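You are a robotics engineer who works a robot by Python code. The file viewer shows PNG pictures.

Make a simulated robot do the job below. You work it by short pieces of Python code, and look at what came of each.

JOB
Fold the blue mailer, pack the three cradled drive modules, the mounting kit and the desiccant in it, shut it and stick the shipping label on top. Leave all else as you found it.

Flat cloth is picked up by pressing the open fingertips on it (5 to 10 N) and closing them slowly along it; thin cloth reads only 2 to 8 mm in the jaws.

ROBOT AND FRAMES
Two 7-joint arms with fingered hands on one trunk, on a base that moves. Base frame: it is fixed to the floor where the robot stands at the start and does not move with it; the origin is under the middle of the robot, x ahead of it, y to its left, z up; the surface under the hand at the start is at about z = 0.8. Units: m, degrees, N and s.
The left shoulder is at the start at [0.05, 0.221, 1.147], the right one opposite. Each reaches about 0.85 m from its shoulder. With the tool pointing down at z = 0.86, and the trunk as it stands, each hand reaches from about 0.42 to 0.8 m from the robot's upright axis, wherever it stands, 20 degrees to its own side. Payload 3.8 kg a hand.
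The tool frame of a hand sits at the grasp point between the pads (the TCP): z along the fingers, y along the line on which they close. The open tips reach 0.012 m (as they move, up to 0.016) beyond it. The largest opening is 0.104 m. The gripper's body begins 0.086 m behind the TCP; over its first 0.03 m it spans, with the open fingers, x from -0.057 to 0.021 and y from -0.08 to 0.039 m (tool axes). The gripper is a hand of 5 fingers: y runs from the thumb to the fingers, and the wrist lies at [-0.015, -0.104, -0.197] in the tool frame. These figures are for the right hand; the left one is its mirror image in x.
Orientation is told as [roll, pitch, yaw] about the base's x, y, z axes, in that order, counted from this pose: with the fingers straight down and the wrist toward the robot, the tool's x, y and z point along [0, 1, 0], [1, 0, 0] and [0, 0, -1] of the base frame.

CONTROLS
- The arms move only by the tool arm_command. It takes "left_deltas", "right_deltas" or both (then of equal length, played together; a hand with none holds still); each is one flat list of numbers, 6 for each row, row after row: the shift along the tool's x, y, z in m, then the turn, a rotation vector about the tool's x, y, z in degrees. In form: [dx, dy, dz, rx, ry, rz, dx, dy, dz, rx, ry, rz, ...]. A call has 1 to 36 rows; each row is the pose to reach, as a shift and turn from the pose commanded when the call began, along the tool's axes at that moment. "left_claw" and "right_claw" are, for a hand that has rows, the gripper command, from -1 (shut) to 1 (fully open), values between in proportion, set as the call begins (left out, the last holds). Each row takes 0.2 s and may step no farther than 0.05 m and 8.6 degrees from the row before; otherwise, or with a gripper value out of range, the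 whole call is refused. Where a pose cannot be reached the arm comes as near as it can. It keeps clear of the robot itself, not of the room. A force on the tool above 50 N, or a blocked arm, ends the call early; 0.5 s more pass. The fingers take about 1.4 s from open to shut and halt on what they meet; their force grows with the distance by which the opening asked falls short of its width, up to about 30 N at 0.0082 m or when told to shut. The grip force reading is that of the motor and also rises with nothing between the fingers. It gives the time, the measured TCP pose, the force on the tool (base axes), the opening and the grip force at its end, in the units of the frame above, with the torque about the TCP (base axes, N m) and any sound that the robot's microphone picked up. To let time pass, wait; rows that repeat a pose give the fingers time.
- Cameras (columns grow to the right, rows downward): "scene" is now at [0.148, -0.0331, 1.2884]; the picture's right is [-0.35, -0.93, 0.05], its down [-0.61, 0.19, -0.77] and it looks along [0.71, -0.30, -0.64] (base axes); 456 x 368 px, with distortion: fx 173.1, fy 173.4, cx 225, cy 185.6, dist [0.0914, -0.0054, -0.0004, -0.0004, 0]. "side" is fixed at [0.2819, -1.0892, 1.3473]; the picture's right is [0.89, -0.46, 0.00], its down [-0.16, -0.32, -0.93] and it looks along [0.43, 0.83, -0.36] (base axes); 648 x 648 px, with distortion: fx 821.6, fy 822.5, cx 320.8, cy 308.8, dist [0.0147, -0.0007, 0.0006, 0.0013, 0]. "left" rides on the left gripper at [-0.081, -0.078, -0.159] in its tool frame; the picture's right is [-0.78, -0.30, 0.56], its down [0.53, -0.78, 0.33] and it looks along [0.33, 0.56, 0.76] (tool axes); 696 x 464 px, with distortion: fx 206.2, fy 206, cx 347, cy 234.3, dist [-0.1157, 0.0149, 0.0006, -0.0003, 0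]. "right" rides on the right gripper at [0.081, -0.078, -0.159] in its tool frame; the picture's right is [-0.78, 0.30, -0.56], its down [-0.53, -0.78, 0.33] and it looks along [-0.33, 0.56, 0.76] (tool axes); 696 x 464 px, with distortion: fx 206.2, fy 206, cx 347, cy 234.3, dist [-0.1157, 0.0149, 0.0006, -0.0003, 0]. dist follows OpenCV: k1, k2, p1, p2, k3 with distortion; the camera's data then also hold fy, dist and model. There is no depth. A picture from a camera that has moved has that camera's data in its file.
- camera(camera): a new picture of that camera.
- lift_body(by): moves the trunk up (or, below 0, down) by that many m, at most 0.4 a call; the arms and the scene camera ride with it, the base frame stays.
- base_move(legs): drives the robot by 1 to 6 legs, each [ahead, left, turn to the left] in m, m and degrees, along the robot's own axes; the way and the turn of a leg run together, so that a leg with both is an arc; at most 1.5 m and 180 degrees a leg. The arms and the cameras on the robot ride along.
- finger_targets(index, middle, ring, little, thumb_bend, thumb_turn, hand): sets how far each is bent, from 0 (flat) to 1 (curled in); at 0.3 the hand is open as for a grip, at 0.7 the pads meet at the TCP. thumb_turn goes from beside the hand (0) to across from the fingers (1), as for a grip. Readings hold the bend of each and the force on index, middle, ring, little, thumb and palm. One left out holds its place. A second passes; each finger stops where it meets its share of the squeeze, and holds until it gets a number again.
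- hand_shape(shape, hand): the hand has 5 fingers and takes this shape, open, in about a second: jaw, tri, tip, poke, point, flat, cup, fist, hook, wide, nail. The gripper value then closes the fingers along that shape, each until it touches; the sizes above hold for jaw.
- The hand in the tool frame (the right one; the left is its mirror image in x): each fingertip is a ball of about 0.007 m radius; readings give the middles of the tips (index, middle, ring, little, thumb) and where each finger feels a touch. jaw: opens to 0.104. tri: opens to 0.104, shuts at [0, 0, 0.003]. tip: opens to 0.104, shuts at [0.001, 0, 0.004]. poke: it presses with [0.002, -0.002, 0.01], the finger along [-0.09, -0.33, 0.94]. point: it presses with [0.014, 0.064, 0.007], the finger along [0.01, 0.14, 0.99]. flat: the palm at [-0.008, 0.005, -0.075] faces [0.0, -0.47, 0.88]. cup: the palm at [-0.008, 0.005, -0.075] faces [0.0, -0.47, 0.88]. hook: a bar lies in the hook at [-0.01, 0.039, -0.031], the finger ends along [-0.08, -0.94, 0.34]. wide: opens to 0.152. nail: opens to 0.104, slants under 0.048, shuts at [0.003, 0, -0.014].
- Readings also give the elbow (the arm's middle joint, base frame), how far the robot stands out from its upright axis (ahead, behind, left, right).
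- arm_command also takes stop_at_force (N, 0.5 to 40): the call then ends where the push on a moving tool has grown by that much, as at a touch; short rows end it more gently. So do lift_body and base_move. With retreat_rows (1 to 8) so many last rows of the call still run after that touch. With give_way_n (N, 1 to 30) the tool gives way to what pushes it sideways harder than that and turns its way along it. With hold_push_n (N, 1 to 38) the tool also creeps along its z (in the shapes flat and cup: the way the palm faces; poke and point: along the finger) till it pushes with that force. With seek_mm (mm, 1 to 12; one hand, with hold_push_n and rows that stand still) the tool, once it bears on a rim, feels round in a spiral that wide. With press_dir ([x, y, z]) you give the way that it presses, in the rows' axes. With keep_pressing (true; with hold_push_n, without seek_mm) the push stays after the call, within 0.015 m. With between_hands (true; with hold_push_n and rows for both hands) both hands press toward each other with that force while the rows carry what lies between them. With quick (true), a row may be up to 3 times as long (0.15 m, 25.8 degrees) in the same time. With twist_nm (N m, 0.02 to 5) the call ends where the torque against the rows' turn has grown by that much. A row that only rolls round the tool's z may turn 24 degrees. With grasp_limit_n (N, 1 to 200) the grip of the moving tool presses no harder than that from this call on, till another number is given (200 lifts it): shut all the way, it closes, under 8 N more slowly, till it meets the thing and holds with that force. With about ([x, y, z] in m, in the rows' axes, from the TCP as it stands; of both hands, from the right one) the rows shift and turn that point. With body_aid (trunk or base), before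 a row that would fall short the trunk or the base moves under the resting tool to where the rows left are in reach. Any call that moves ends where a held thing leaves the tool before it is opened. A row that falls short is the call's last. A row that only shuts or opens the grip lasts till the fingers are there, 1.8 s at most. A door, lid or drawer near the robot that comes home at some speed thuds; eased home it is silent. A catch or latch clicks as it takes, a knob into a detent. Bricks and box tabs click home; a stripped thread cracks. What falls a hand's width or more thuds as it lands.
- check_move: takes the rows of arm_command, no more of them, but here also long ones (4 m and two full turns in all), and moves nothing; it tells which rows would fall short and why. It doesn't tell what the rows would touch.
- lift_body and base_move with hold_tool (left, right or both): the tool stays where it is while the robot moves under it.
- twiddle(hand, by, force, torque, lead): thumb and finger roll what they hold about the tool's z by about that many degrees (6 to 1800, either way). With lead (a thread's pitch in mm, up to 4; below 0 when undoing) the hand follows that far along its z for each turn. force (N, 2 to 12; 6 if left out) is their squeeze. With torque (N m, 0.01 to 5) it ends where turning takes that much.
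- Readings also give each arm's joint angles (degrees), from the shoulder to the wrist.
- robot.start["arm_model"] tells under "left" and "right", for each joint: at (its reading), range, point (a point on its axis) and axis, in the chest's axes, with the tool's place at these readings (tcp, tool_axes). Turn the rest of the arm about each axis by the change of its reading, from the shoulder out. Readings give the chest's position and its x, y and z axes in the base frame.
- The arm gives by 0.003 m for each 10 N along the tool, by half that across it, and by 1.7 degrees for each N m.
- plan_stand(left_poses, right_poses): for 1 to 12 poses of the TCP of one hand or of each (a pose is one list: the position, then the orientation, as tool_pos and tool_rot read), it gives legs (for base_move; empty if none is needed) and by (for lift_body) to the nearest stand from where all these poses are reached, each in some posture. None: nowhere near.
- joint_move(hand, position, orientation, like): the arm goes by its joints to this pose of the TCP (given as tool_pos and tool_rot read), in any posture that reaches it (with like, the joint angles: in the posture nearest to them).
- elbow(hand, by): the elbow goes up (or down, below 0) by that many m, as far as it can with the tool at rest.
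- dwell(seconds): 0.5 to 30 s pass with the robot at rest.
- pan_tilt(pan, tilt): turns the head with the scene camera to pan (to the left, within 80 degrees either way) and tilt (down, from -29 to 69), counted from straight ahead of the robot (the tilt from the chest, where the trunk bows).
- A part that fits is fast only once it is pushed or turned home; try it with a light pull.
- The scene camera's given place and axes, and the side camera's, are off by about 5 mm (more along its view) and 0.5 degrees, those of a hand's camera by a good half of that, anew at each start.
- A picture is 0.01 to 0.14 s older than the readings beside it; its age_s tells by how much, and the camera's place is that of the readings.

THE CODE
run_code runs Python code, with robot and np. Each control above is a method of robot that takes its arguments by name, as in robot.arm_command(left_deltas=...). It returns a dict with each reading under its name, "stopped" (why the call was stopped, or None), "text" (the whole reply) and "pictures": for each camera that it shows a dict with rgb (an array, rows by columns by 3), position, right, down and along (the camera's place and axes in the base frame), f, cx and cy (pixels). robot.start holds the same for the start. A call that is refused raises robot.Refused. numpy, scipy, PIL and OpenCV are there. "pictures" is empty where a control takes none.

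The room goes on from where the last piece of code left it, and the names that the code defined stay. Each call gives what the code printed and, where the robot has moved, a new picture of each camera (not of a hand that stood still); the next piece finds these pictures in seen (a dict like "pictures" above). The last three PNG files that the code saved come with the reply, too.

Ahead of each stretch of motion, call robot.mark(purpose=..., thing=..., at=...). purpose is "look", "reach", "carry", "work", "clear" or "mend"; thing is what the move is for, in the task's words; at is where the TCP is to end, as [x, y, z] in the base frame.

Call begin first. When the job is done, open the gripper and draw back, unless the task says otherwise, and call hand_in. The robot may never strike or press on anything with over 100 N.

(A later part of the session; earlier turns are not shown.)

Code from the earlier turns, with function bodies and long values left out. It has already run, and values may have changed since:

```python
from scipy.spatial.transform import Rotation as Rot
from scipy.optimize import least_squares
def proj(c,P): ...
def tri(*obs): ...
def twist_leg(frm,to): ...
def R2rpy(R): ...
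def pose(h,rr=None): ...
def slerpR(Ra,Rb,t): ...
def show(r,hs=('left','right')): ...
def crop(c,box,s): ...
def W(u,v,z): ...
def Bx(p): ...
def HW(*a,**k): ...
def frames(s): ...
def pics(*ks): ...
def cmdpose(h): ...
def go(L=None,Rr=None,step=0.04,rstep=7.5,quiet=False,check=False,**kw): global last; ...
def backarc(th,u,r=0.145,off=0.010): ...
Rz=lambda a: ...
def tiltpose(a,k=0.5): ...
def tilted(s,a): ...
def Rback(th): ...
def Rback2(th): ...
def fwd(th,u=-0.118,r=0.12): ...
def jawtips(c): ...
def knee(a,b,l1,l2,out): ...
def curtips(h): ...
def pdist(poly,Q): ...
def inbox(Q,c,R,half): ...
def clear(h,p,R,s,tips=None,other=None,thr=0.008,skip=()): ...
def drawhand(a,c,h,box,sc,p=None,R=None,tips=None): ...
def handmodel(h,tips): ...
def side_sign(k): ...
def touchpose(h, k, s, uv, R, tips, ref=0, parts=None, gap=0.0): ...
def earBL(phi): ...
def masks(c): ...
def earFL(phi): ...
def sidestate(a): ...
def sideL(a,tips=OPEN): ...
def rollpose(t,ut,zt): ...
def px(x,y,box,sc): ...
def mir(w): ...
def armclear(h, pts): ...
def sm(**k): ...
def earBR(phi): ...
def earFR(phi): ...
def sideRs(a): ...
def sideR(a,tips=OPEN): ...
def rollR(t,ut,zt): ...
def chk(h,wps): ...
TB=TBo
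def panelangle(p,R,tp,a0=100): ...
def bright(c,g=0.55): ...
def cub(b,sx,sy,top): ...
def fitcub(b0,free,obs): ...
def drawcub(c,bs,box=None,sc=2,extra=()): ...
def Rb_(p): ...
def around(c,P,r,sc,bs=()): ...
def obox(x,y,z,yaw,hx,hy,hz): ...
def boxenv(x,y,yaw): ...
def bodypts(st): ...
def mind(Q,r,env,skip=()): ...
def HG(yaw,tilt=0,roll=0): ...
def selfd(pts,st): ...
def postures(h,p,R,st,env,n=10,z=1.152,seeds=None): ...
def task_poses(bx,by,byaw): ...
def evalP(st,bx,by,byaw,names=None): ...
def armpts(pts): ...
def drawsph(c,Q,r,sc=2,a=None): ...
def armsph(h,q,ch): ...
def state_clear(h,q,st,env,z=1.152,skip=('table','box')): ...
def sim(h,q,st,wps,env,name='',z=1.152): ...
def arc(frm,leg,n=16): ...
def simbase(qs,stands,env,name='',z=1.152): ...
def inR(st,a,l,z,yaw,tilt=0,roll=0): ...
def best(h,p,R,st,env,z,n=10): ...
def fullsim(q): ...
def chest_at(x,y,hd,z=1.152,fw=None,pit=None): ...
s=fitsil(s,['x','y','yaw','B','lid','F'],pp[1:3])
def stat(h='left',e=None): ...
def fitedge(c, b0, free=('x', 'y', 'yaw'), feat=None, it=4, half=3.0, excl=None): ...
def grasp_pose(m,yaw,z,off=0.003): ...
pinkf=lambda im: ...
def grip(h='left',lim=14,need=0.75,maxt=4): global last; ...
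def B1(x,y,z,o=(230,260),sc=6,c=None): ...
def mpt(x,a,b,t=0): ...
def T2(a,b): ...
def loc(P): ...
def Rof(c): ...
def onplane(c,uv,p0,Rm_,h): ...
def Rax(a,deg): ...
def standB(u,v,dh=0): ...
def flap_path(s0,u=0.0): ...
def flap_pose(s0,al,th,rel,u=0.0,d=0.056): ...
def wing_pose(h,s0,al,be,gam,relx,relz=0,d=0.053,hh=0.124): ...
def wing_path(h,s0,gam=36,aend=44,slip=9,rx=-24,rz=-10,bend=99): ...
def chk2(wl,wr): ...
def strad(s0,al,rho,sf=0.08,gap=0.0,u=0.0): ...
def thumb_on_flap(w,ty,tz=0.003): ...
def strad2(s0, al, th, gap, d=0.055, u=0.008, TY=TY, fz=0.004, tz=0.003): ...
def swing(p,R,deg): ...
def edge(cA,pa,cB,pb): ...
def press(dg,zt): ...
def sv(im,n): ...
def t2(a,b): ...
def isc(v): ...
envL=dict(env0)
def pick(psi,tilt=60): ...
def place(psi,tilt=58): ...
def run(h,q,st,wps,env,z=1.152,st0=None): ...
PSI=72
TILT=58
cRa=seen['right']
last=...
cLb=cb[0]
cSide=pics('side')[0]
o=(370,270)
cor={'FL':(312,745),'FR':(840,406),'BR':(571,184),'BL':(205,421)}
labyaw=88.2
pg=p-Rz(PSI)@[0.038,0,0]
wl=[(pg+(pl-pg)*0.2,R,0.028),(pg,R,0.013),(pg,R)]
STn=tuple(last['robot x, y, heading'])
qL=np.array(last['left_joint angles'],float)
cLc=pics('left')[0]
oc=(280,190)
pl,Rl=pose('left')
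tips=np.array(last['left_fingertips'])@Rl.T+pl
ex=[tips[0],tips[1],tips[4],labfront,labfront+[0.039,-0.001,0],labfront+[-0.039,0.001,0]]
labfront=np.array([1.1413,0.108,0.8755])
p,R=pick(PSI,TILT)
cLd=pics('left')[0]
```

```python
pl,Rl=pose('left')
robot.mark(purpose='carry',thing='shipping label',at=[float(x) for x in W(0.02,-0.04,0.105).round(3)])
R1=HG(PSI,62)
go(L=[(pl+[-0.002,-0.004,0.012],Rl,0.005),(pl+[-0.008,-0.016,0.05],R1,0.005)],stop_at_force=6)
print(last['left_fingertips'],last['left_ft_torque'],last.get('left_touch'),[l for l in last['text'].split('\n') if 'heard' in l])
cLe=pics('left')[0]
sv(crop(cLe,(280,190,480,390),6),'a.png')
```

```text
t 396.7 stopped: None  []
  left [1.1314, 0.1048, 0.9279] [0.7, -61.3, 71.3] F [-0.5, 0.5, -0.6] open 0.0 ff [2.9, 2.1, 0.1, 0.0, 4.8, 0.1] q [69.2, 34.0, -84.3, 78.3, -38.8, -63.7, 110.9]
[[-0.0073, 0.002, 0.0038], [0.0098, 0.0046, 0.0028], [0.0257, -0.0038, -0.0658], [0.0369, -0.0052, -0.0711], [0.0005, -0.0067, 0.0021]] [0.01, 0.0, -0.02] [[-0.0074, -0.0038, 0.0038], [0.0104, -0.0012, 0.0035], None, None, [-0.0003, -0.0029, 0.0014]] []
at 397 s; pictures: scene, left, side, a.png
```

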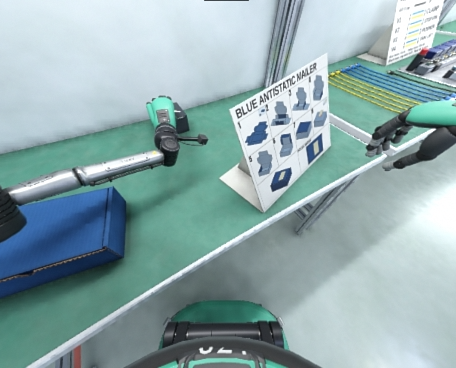

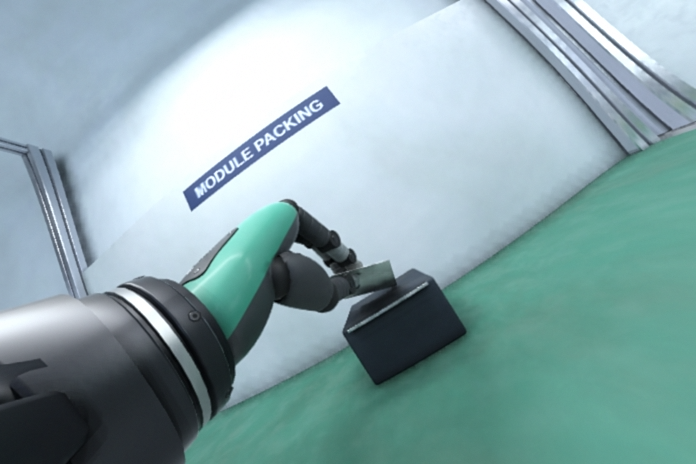

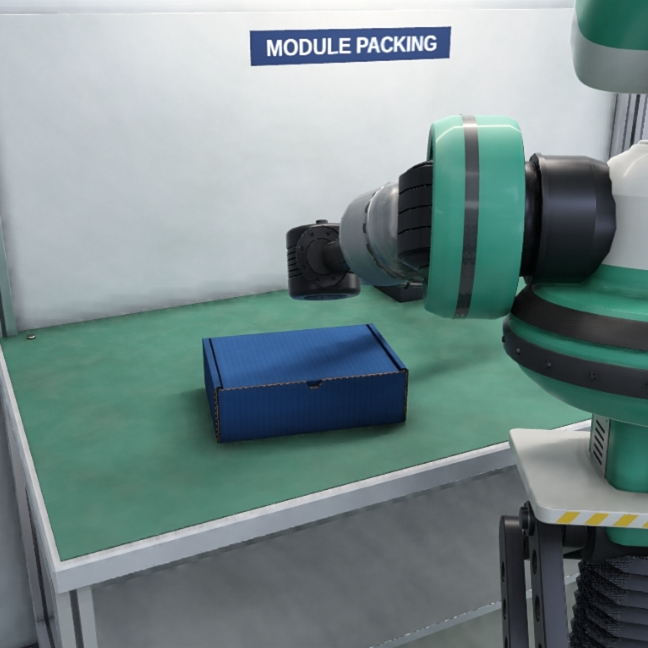

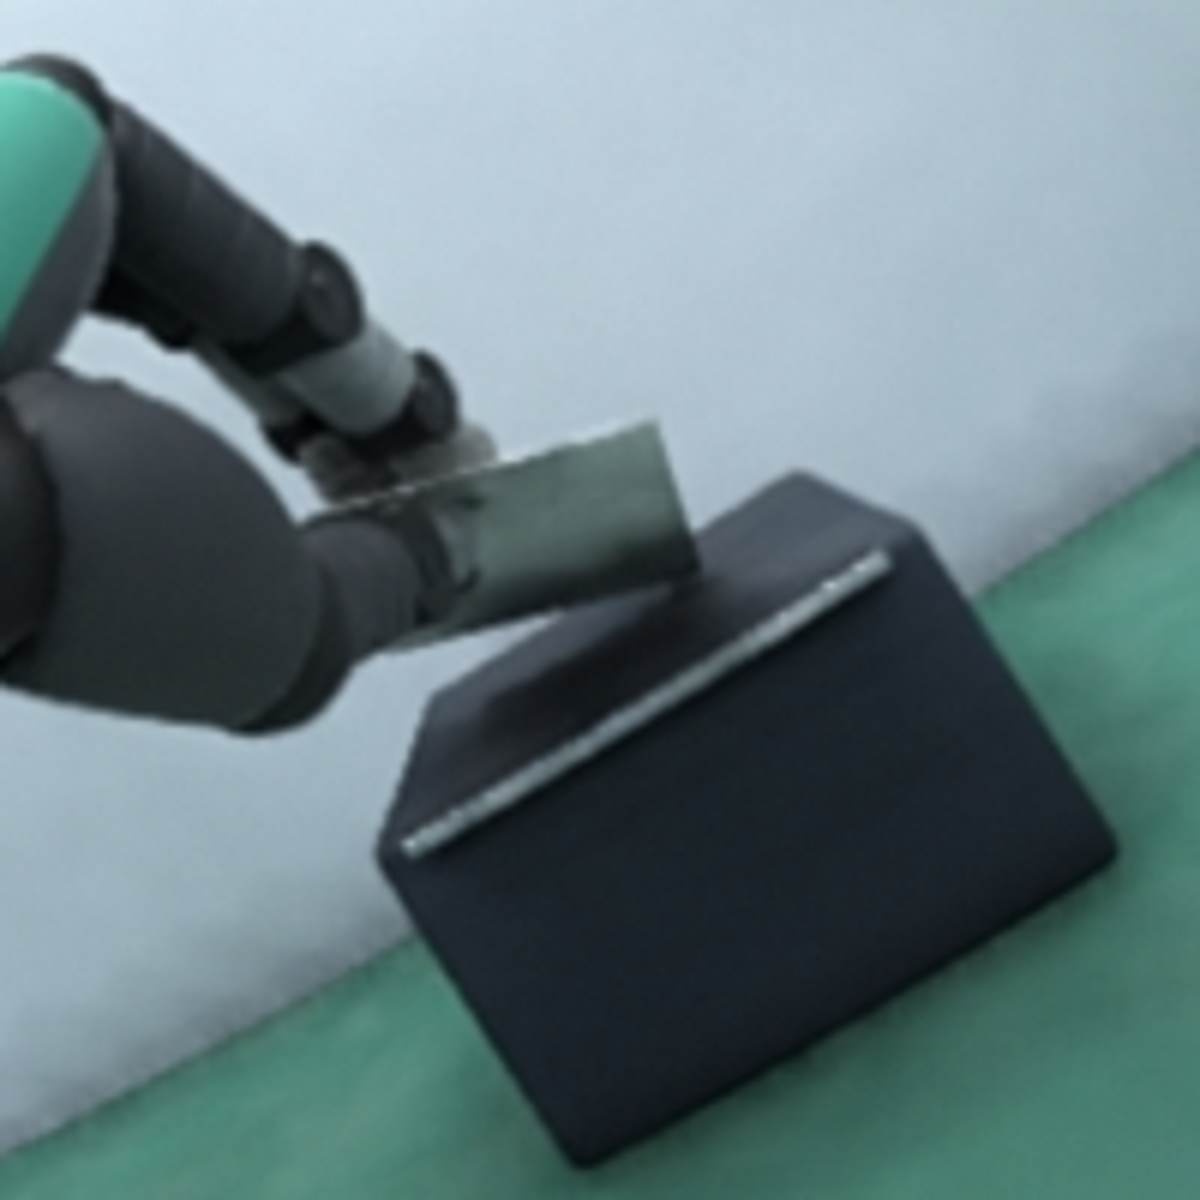

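```python
pl,Rl=pose('left')
SQ=(0.60,-0.675,67)
wl=[(pl+[-0.003,-0.005,0.012],Rl,0.008),(pl+[-0.022,-0.04,0.06],Rl,0.016),(pl+[-0.028,-0.05,0.068],Rl,0.008)]
go(L=wl)
print(last['left_fingertips'],last.get('left_touch'),last['left_grip_force'])
qL=np.array(last['left_joint angles'],float);qR=np.array(last['right_joint angles'],float);STn=tuple(last['robot x, y, heading'])
simbase({'left':qL,'right':qR},[STn,SQ],envL,'drive',z=last['chest position'][2])
cLf=pics('left')[0]
sv(crop(cLf,(300,225,420,325),10),'a.png')
```

```text
t 398.8 stopped: None  []
  left [1.1044, 0.0554, 0.9947] [0.7, -61.2, 71.2] F [0.1, 0.0, -0.3] open 0.0 ff [3.3, 2.7, 0.0, 0.0, 5.9, 0.0] q [72.1, 44.5, -82.8, 101.0, -31.4, -72.1, 100.2]
[[-0.0081, 0.0015, 0.0039], [0.0088, 0.0039, 0.0032], [0.0257, -0.0038, -0.0658], [0.0369, -0.0052, -0.0711], [0.0013, -0.0088, 0.0027]] [[-0.0066, -0.0044, 0.0033], [0.01, -0.0001, 0.0015], None, None, [-0.0001, -0.0026, 0.0017]] 8.0
drive body (0.046, 'table', [0.88, -0.62, 58.84]) {'left': [(0.051, 'box', 'wr'), (0.063, 'box', 'thumb')], 'right': [(0.253, 'prop02', 'wr'), (0.108, 'card', 'middle')]}
at 399 s; pictures: scene, left, side, a.png
```

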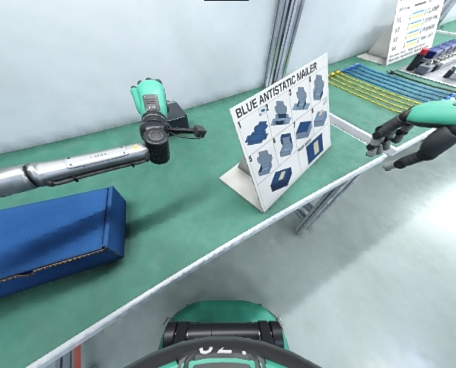

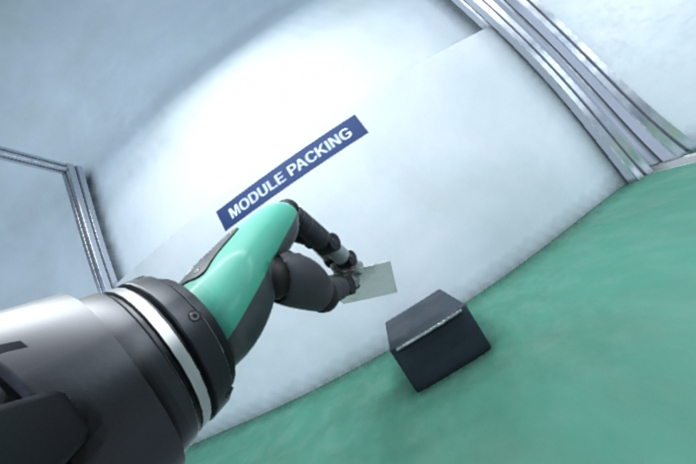

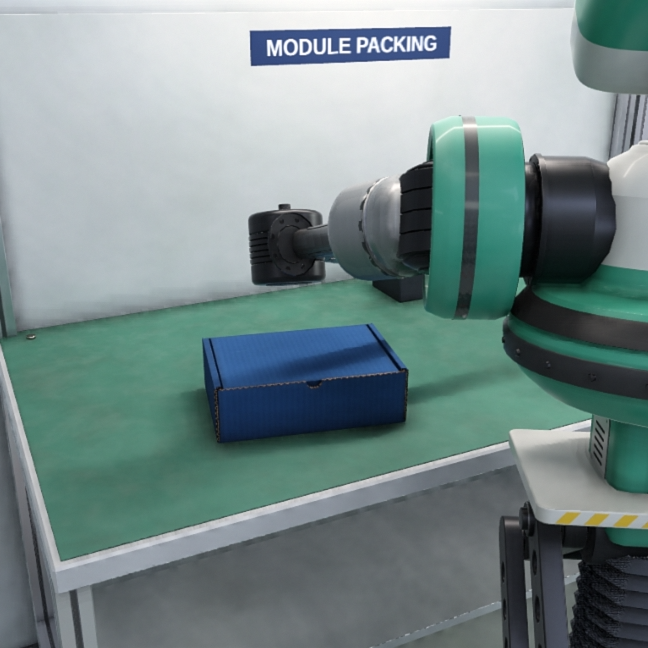

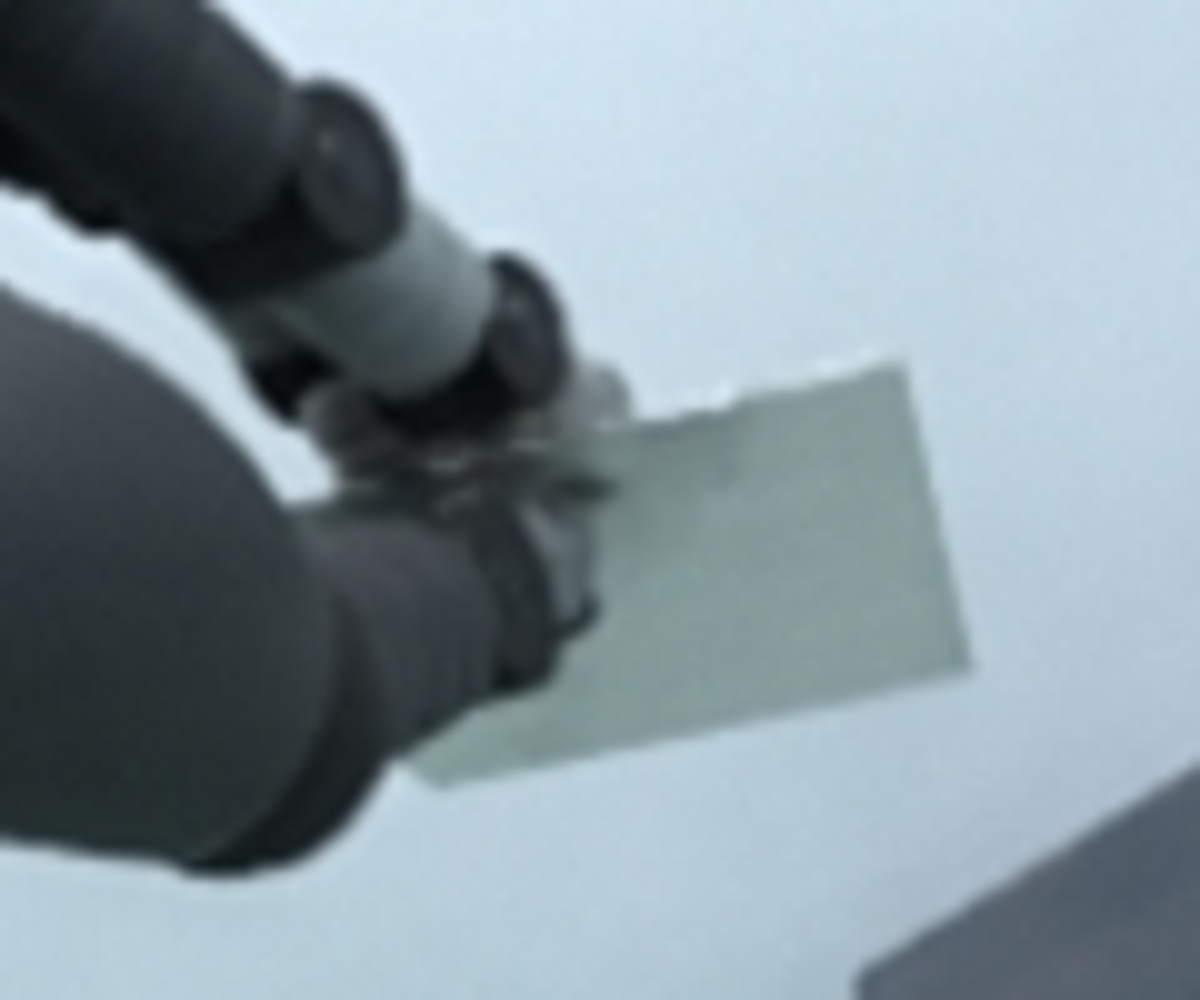

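```python
last=robot.base_move(legs=[twist_leg(STn,SQ)]);show(last);print(last['robot x, y, heading'])
print(last['left_fingertips'],last.get('left_touch'),last['left_grip_force'])
cg=pics('left','right','scene')
sv(crop(cg[0],(300,225,420,325),10),'a.png')
sv(crop(cg[1],(100,0,400,220),4),'b.png')
```

```text
t 401.6 stopped: None  []
  left [0.6899, 0.027, 0.996] [0.6, -61.2, 80.2] F [-1.2, -0.1, 0.1] open 0.0 ff [3.2, 2.8, 0.1, 0.0, 6.0, 0.0] q [72.1, 44.6, -82.8, 101.2, -31.4, -72.1, 100.2]
  right [1.0507, -0.4153, 1.0064] [-0.1, -8.1, 89.8] F [-0.5, 0.8, -0.1] open 0.019 ff [0.0, 0.0, 0.0, 0.1, 0.0, 0.1] q [98.2, 106.0, -82.4, 133.8, 90.7, -50.8, 6.5]
[0.5974, -0.6718, 67.0]
[[-0.0081, 0.0015, 0.0039], [0.0088, 0.0039, 0.0032], [0.0257, -0.0038, -0.0658], [0.0369, -0.0052, -0.0711], [0.0013, -0.0088, 0.0027]] [[-0.007, -0.0048, 0.0028], [0.01, -0.0026, 0.0019], None, None, [-0.0006, -0.0027, 0.0027]] 8.1
at 402 s; pictures: scene, right, left, side, a.png, b.png
```

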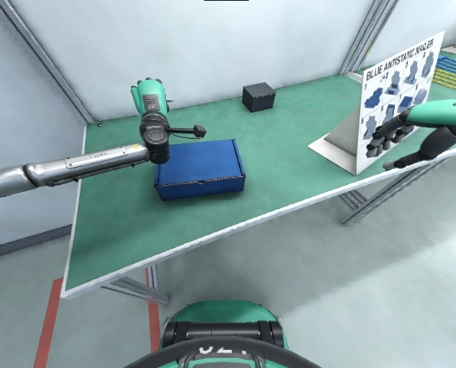

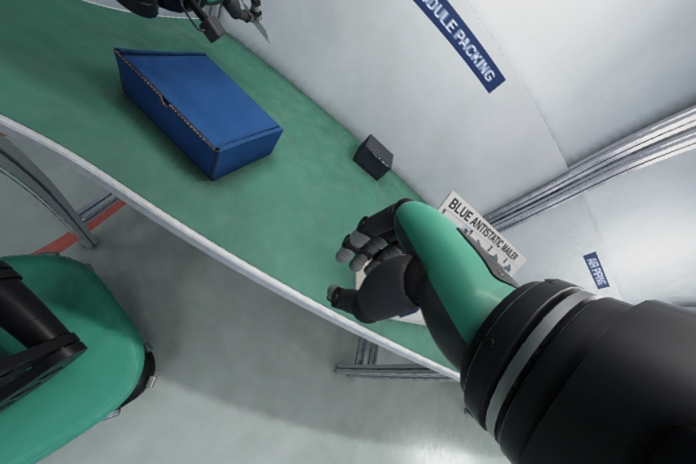

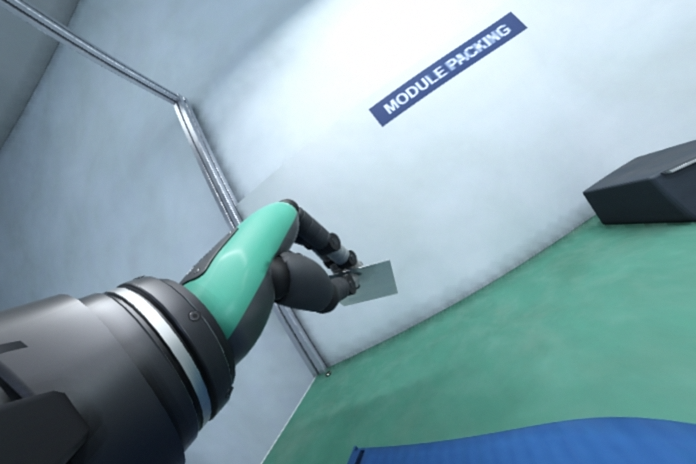

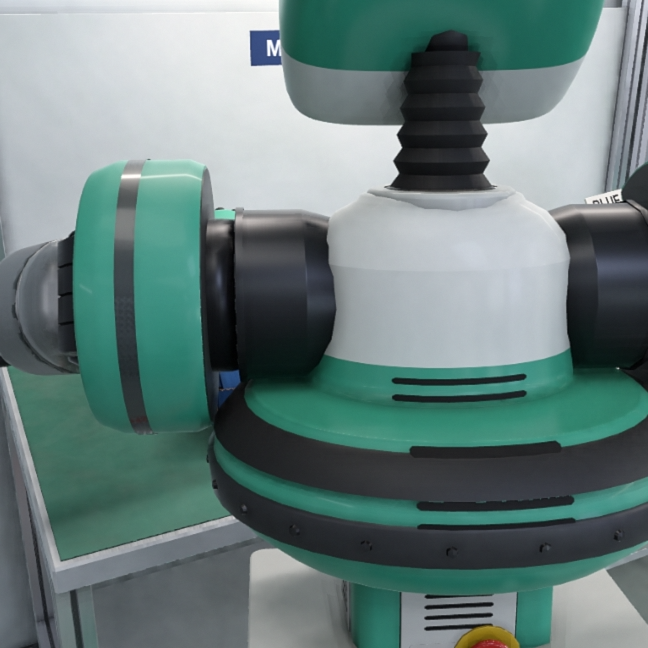

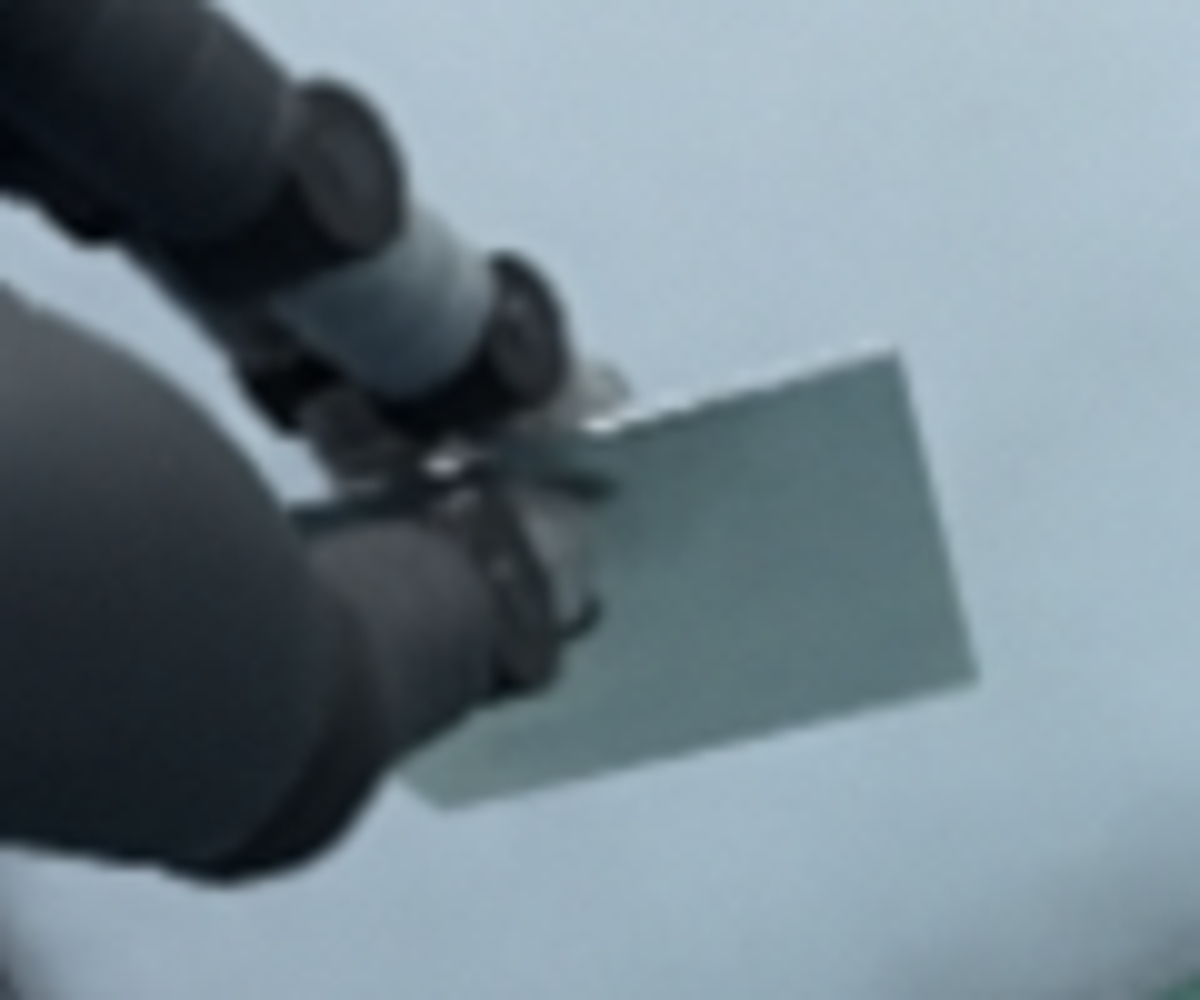

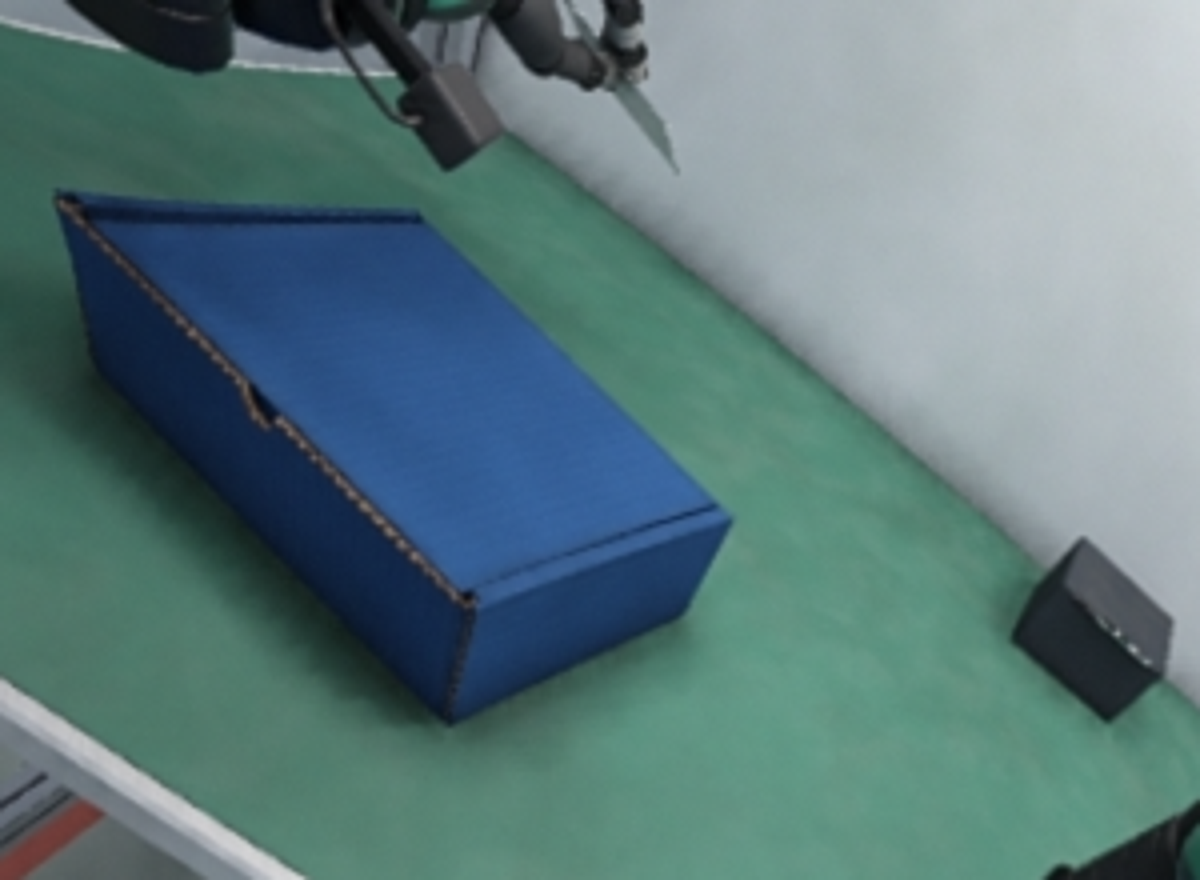

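```python
LW,LL=0.078,0.118
LC={'FL':(-LW/2,-LL/2,0),'FR':(LW/2,-LL/2,0),'BR':(LW/2,LL/2,0),'BL':(-LW/2,LL/2,0)}
def fitlab(obs,edges=(),p0=None,R0_=None,pin=None):
    def mk(x): return p0+x[:3]*0.001,Rot.from_rotvec(np.radians(x[3:6])).as_matrix()@R0_
    def f(x):
        p,R=mk(x);r=[]
        for c,k,uv in obs: r+=list(proj(c,p+R@LC[k])[0]-uv)
        for c,k1,k2,uv in edges:
            P=np.linspace(p+R@LC[k1],p+R@LC[k2],30);u=proj(c,P);i=np.linalg.norm(u-uv,axis=1).argmin();i=min(i,28);d=u[i+1]-u[i];d/=np.linalg.norm(d);r.append(d[0]*(uv[1]-u[i][1])-d[1]*(uv[0]-u[i][0]))
        if pin is not None: r.append(((pin-p)@R[:,2])*700)
        return np.r_[r,x*0.01]
    o=least_squares(f,np.zeros(6));print('res',o.fun[:-6].round(1));return mk(o.x)
pl,Rl=pose('left');og=(300,225)
pin=pl+Rl@[0,-0.003,0.003]
Rg=Rz(80+16-90)@Rax([1,0,0],-28)
obs=[(cg[0],'FR',px(897,350,og,10)),(cg[0],'BR',px(980,682,og,10)),(cg[0],'BL',px(442,810,og,10)),(cg[1],'BR',px(680,177,(100,0),4))]
edges=[(cg[0],'FL','FR',px(300,508,og,10)),(cg[0],'FL','BL',px(395,775,og,10))]
pL,RL=fitlab(obs,edges,pin+Rg@[0,0.043,0],Rg,pin)
tl=Rl.T@(pL-pl);RtL=Rl.T@RL
print('label in tool',tl.round(4),RtL.round(3));print('pinch in label',(RL.T@(pin-pL)).round(4))
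print('world axes',RL.round(3),[ (k,(pL+RL@v).round(3)) for k,v in LC.items()])
bx=dict(x=s['x'],y=s['y']+0.0,yaw=s['yaw'],L=0.258,W=0.174,H=0.078)
b1=fitedge(cg[1],bx,('x','y','yaw','H'),feat=lambda im:im[...,2]-im[...,1])
b2=fitedge(cSide,bx,('x','y','yaw','H'),feat=lambda im:im[...,2]-im[...,1],half=5)
b3=fitedge(cRa,bx,('x','y','yaw','H'),feat=lambda im:im[...,2]-im[...,1])
sv(drawcub(cg[1],[b1],(100,0,400,220),4,extra=[pL+RL@v for v in LC.values()]),'b.png')
```

```text
res [-0.   0.2 -0.   0.2 -0.5 -0.1  1.6  0.8  0.3 -0.5  0.1]
label in tool [ 0.0183 -0.0027  0.0473] [[-0.932  0.33  -0.147]
 [-0.155  0.001  0.988]
 [ 0.327  0.944  0.05 ]]
pinch in label [ 0.0026 -0.0479  0.0002]
world axes [[ 0.953 -0.195  0.233]
 [ 0.059  0.87   0.489]
 [-0.298 -0.452  0.841]] [('FL', array([0.653, 0.016, 1.009])), ('FR', array([0.727, 0.021, 0.986])), ('BR', array([0.704, 0.123, 0.933])), ('BL', array([0.63 , 0.119, 0.956]))]
{'x': 0.7343, 'y': -0.1417, 'yaw': -14.9337, 'L': 0.258, 'W': 0.174, 'H': 0.0792} n 122 rms 0.61
{'x': 0.7384, 'y': -0.1392, 'yaw': -14.5568, 'L': 0.258, 'W': 0.174, 'H': 0.0766} n 136 rms 0.93
{'x': 0.7373, 'y': -0.1425, 'yaw': -15.0527, 'L': 0.258, 'W': 0.174, 'H': 0.0786} n 101 rms 0.53
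at 402 s; pictures: b.png
```

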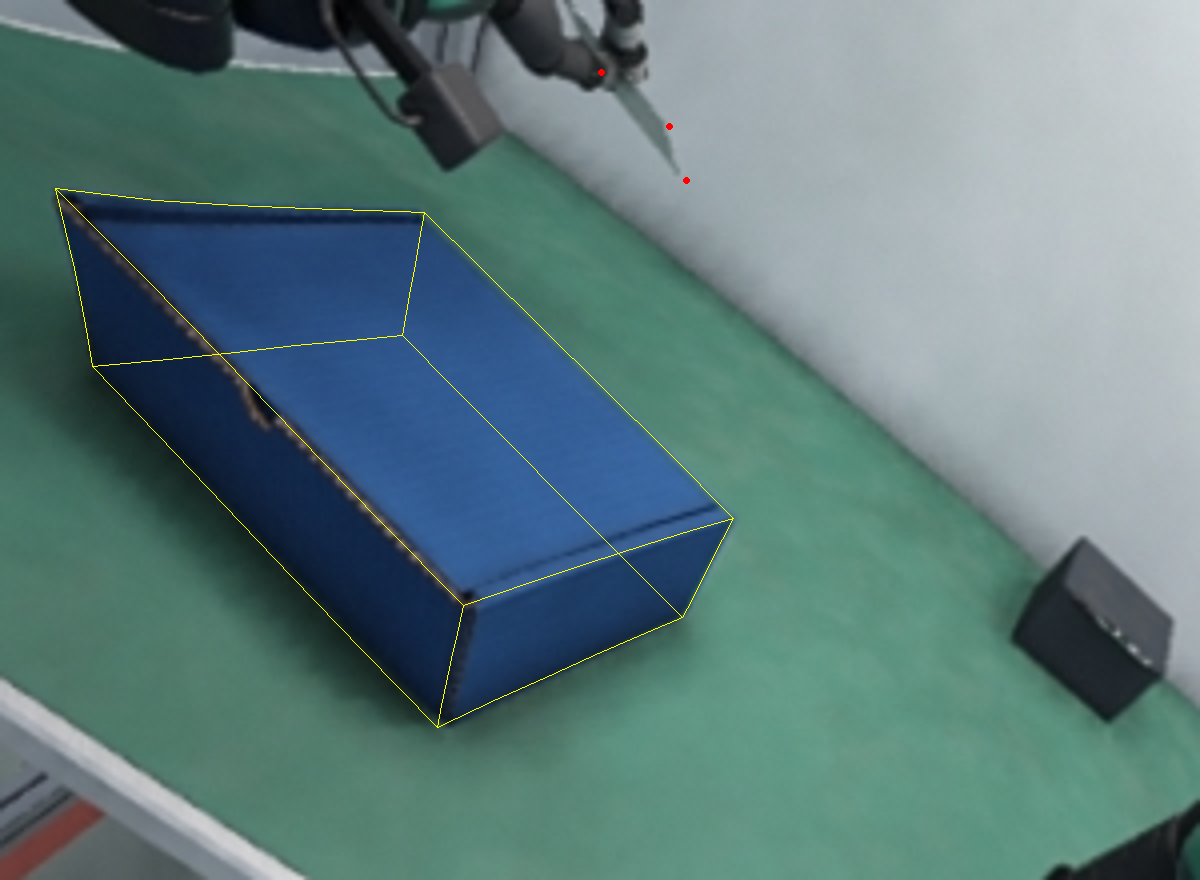

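```python
RB=TB[:3,:3]
def lidz(v): return 0.076+0.036*v     # lid top in the box frame (a little lower at the front)
LU,LV=0.019,0.003
def layL(th,lift=0.0,dv=0.0):
    Rl_=RB@Rax([1,0,0],-th);far=W(LU,LV+LL/2+dv,lidz(LV+LL/2)+lift);pc=far-Rl_@[0,LL/2,0]
    Rt=Rl_@RtL.T;return pc-Rt@tl,Rt
SQn=tuple(last['robot x, y, heading']);qL=np.array(last['left_joint angles'],float);qR=np.array(last['right_joint angles'],float);cz=last['chest position'][2]
print(W(0,0,0),np.round(TB,3))
hn,hp,hr=handmodel('left',curtips('left'))
envB=dict(envL);envB['box']=obox(*W(0,0.002,0.039),s['yaw'],0.129,0.088,0.039)
for th in (16,20,23,26,30):
    p,R=layL(th);Q=hp@R.T+p;d=inbox(Q,*envB['box'])-hr;i=d.argmin()
    print(th,Bx(p).round(3),R2rpy(R).round(1),'box',hn[i],round(d[i],4),Bx(Q[i]).round(3))
    sim('left',qL,SQn,[layL(th,0.03),(p,R)],envB,'   ',z=cz)
PK=np.array([0.002,-0.002,0.01])
for yw,tt in ((40,10),(55,10),(70,10),(55,18)):
    R=HW(yw,tt);p=W(LU,0.04,0.088)-R@PK
    sim('right',qR,SQn,[(p+[0.02,0,0.07],R),(p,R)],envB,f'R {yw} {tt}',z=cz)
    n2,P2,r2=handmodel('right',curtips('right'));Q2=P2@R.T+p;pp_,RR_=layL(23);Q=hp@RR_.T+pp_
    D=np.linalg.norm(Q[:,None]-Q2[None],axis=2)-hr[:,None]-r2[None];i,j=np.unravel_index(D.argmin(),D.shape);print('    hands',hn[i],n2[j],D[i,j].round(3))
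```

```text
[ 0.7384 -0.1425  0.8   ] [[ 0.968  0.252  0.     0.738]
 [-0.252  0.968 -0.    -0.142]
 [-0.     0.     1.     0.8  ]
 [ 0.     0.     0.     1.   ]]
16 [ 0.02  -0.043  0.111] [-47.6 -71.7 104.9] box thumbB 0.0029 [ 0.011 -0.093  0.091]
    [53, 39, -97, 110, -73, -88, 126] elb [ 0.33 -0.32  0.97] err 0.0 dq 3 jm 27 (-0.012, 'table', 'wr') (0.19, 'legL', 'wrist')
20 [ 0.02  -0.04   0.119] [-42.3 -68.1 100. ] box thumbB 0.0126 [ 0.011 -0.092  0.102]
    [54, 40, -96, 113, -67, -86, 123] elb [ 0.33 -0.32  0.98] err 0.0 dq 3 jm 26 (0.008, 'table', 'wr') (0.196, 'legL', 'wrist')
23 [ 0.02  -0.038  0.124] [-39.3 -65.4  97.2] box thumbB 0.0203 [ 0.011 -0.09   0.11 ]
    [55, 41, -95, 116, -63, -85, 121] elb [ 0.33 -0.31  0.98] err 0.0 dq 3 jm 23 (0.024, 'table', 'wr') (0.201, 'legL', 'wrist')
26 [ 0.02  -0.035  0.129] [-36.9 -62.6  95. ] box thumbB 0.028 [ 0.011 -0.089  0.118]
    [56, 42, -93, 119, -59, -84, 120] elb [ 0.32 -0.31  0.99] err 0.0 dq 3 jm 21 (0.04, 'table', 'wr') (0.208, 'legL', 'wrist')
30 [ 0.02  -0.032  0.136] [-34.3 -58.8  92.8] box thumbB 0.0383 [ 0.011 -0.085  0.128]
    [57, 43, -91, 121, -53, -82, 117] elb [ 0.32 -0.31  0.99] err 0.0 dq 3 jm 19 (0.051, 'box', 'wr') (0.218, 'legL', 'wrist')
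R 40 10 [89, 26, -90, 86, 68, -40, 20] elb [ 1.02 -0.5   1.1 ] err 0.0 dq 4 jm 10 (0.115, 'box', 'wr') (0.155, 'card', 'little')
    hands index thumbB 0.027
R 55 10 [87, 24, -87, 79, 91, -41, -14] elb [ 1.01 -0.5   1.1 ] err 0.0 dq 5 jm 11 (0.115, 'box', 'wr') (0.156, 'card', 'little')
    hands index thumbB 0.038
R 70 10 [85, 20, -82, 67, 108, -50, -43] elb [ 1.   -0.48  1.09] err 0.0 dq 7 jm 11 (0.115, 'box', 'wr') (0.156, 'card', 'little')
    hands index thumbB 0.05
R 55 18 [84, 29, -86, 83, 93, -32, -18] elb [ 1.03 -0.51  1.09] err 0.0 dq 5 jm 11 (0.1, 'box', 'wr') (0.156, 'card', 'little')
    hands index thumbB 0.037
at 402 s; pictures: none, as the robot has not moved
```

```python
TH=25
robot.mark(purpose='carry',thing='shipping label',at=[float(x) for x in layL(TH)[0].round(3)])
last=robot.hand_shape(shape='poke',hand='right');print(last['right_fingertips'],last['stopped'])
RP=HW(55,10)
pl,Rl=pose('left');pr,Rr_=pose('right')
pw=W(LU+0.035,0.045,0.135)-RP@PK
p1,R1=layL(TH,0.018)
n=14
def ease(t): return t*t*(3-2*t)*0.6+t*0.4
wl=[];wr=[]
for i in range(1,n+1):
    t=ease(i/n)
    wl.append((pl+(p1-pl)*t+np.array([0,0,0.022*np.sin(np.pi*t)]),slerpR(Rl,R1,t),0.05))
    wr.append((pr+(pw-pr)*t+np.array([0,0,0.02*np.sin(np.pi*t)]),slerpR(Rr_,RP,t),0.05))
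sim('left',qL,SQn,wl,envB,'L',z=cz);sim('right',qR,SQn,wr,envB,'R',z=cz)
n2,P2,r2=handmodel('right',curtips('right'));dm=9;lz=9
for a,b in zip(wl,wr):
    Q=hp@a[1].T+a[0];Q2=P2@b[1].T+b[0];D=np.linalg.norm(Q[:,None]-Q2[None],axis=2)-hr[:,None]-r2[None];dm=min(dm,D.min())
    lz=min(lz,min((a[0]+a[1]@(tl+RtL@v))[2] for v in LC.values()))
print('hands',dm,'label low',lz)
if dm>0.03 and lz>0.89:
    go(L=wl,Rr=wr,rstep=8.4)
    print(last['left_fingertips'],last.get('left_touch'));stat('left',envB);stat('right',envB)
    ch_=pics('left','right','scene')
    sv(crop(ch_[0],(280,200,440,330),8),'a.png')
    sv(crop(ch_[1],(0,0,696,464),2),'b.png')
```

```text
[[0.0016, 0.0077, 0.0049], [-0.0083, -0.0031, -0.0426], [-0.0245, -0.0077, -0.0493], [-0.0384, -0.0082, -0.0559], [0.01, 0.0002, -0.0383]] None
L [57, 42, -93, 120, -58, -84, 118] elb [ 0.32 -0.31  0.99] err 0.0 dq 3 jm 23 (0.052, 'table', 'wr') (0.213, 'legL', 'wrist')
R [90, 29, -84, 80, 96, -46, -18] elb [ 1.03 -0.51  1.12] err 0.0 dq 7 jm 11 (0.162, 'box', 'wr') (0.155, 'card', 'little')
hands 0.058036838190462965 label low 0.896232
t 407.3 stopped: None  []
  left [0.7468, -0.1825, 0.9444] [-37.9, -63.2, 95.9] F [1.0, 0.6, -0.1] open 0.0 ff [3.0, 2.4, 0.1, 0.0, 5.4, 0.1] q [57.3, 42.8, -93.3, 121.1, -58.2, -84.4, 118.2]
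  right [0.8021, -0.1109, 0.9426] [0.1, -10.0, 130.4] F [0.3, 0.6, -0.3] open 0.0 ff [0.0, 0.0, 0.0, 0.1, 0.1, 0.1] q [90.0, 28.5, -82.9, 80.1, 95.1, -46.3, -17.4]
[[-0.0081, 0.0015, 0.0039], [0.0091, 0.0031, 0.0027], [0.0257, -0.0038, -0.0658], [0.0369, -0.0052, -0.0711], [0.0013, -0.0088, 0.0027]] [[-0.0085, -0.0037, 0.003], [0.0102, -0.0026, 0.0019], None, None, [-0.0002, -0.0042, 0.0036]]
  elbow [0.317, -0.3063, 0.9926] arm 0.053 table wr hand 0.211 legL wrist chest z 1.1527
  elbow [1.0279, -0.5069, 1.1129] arm 0.161 box wr hand 0.246 card wrist chest z 1.1527
at 407 s; pictures: scene, right, left, side, a.png, b.png
```

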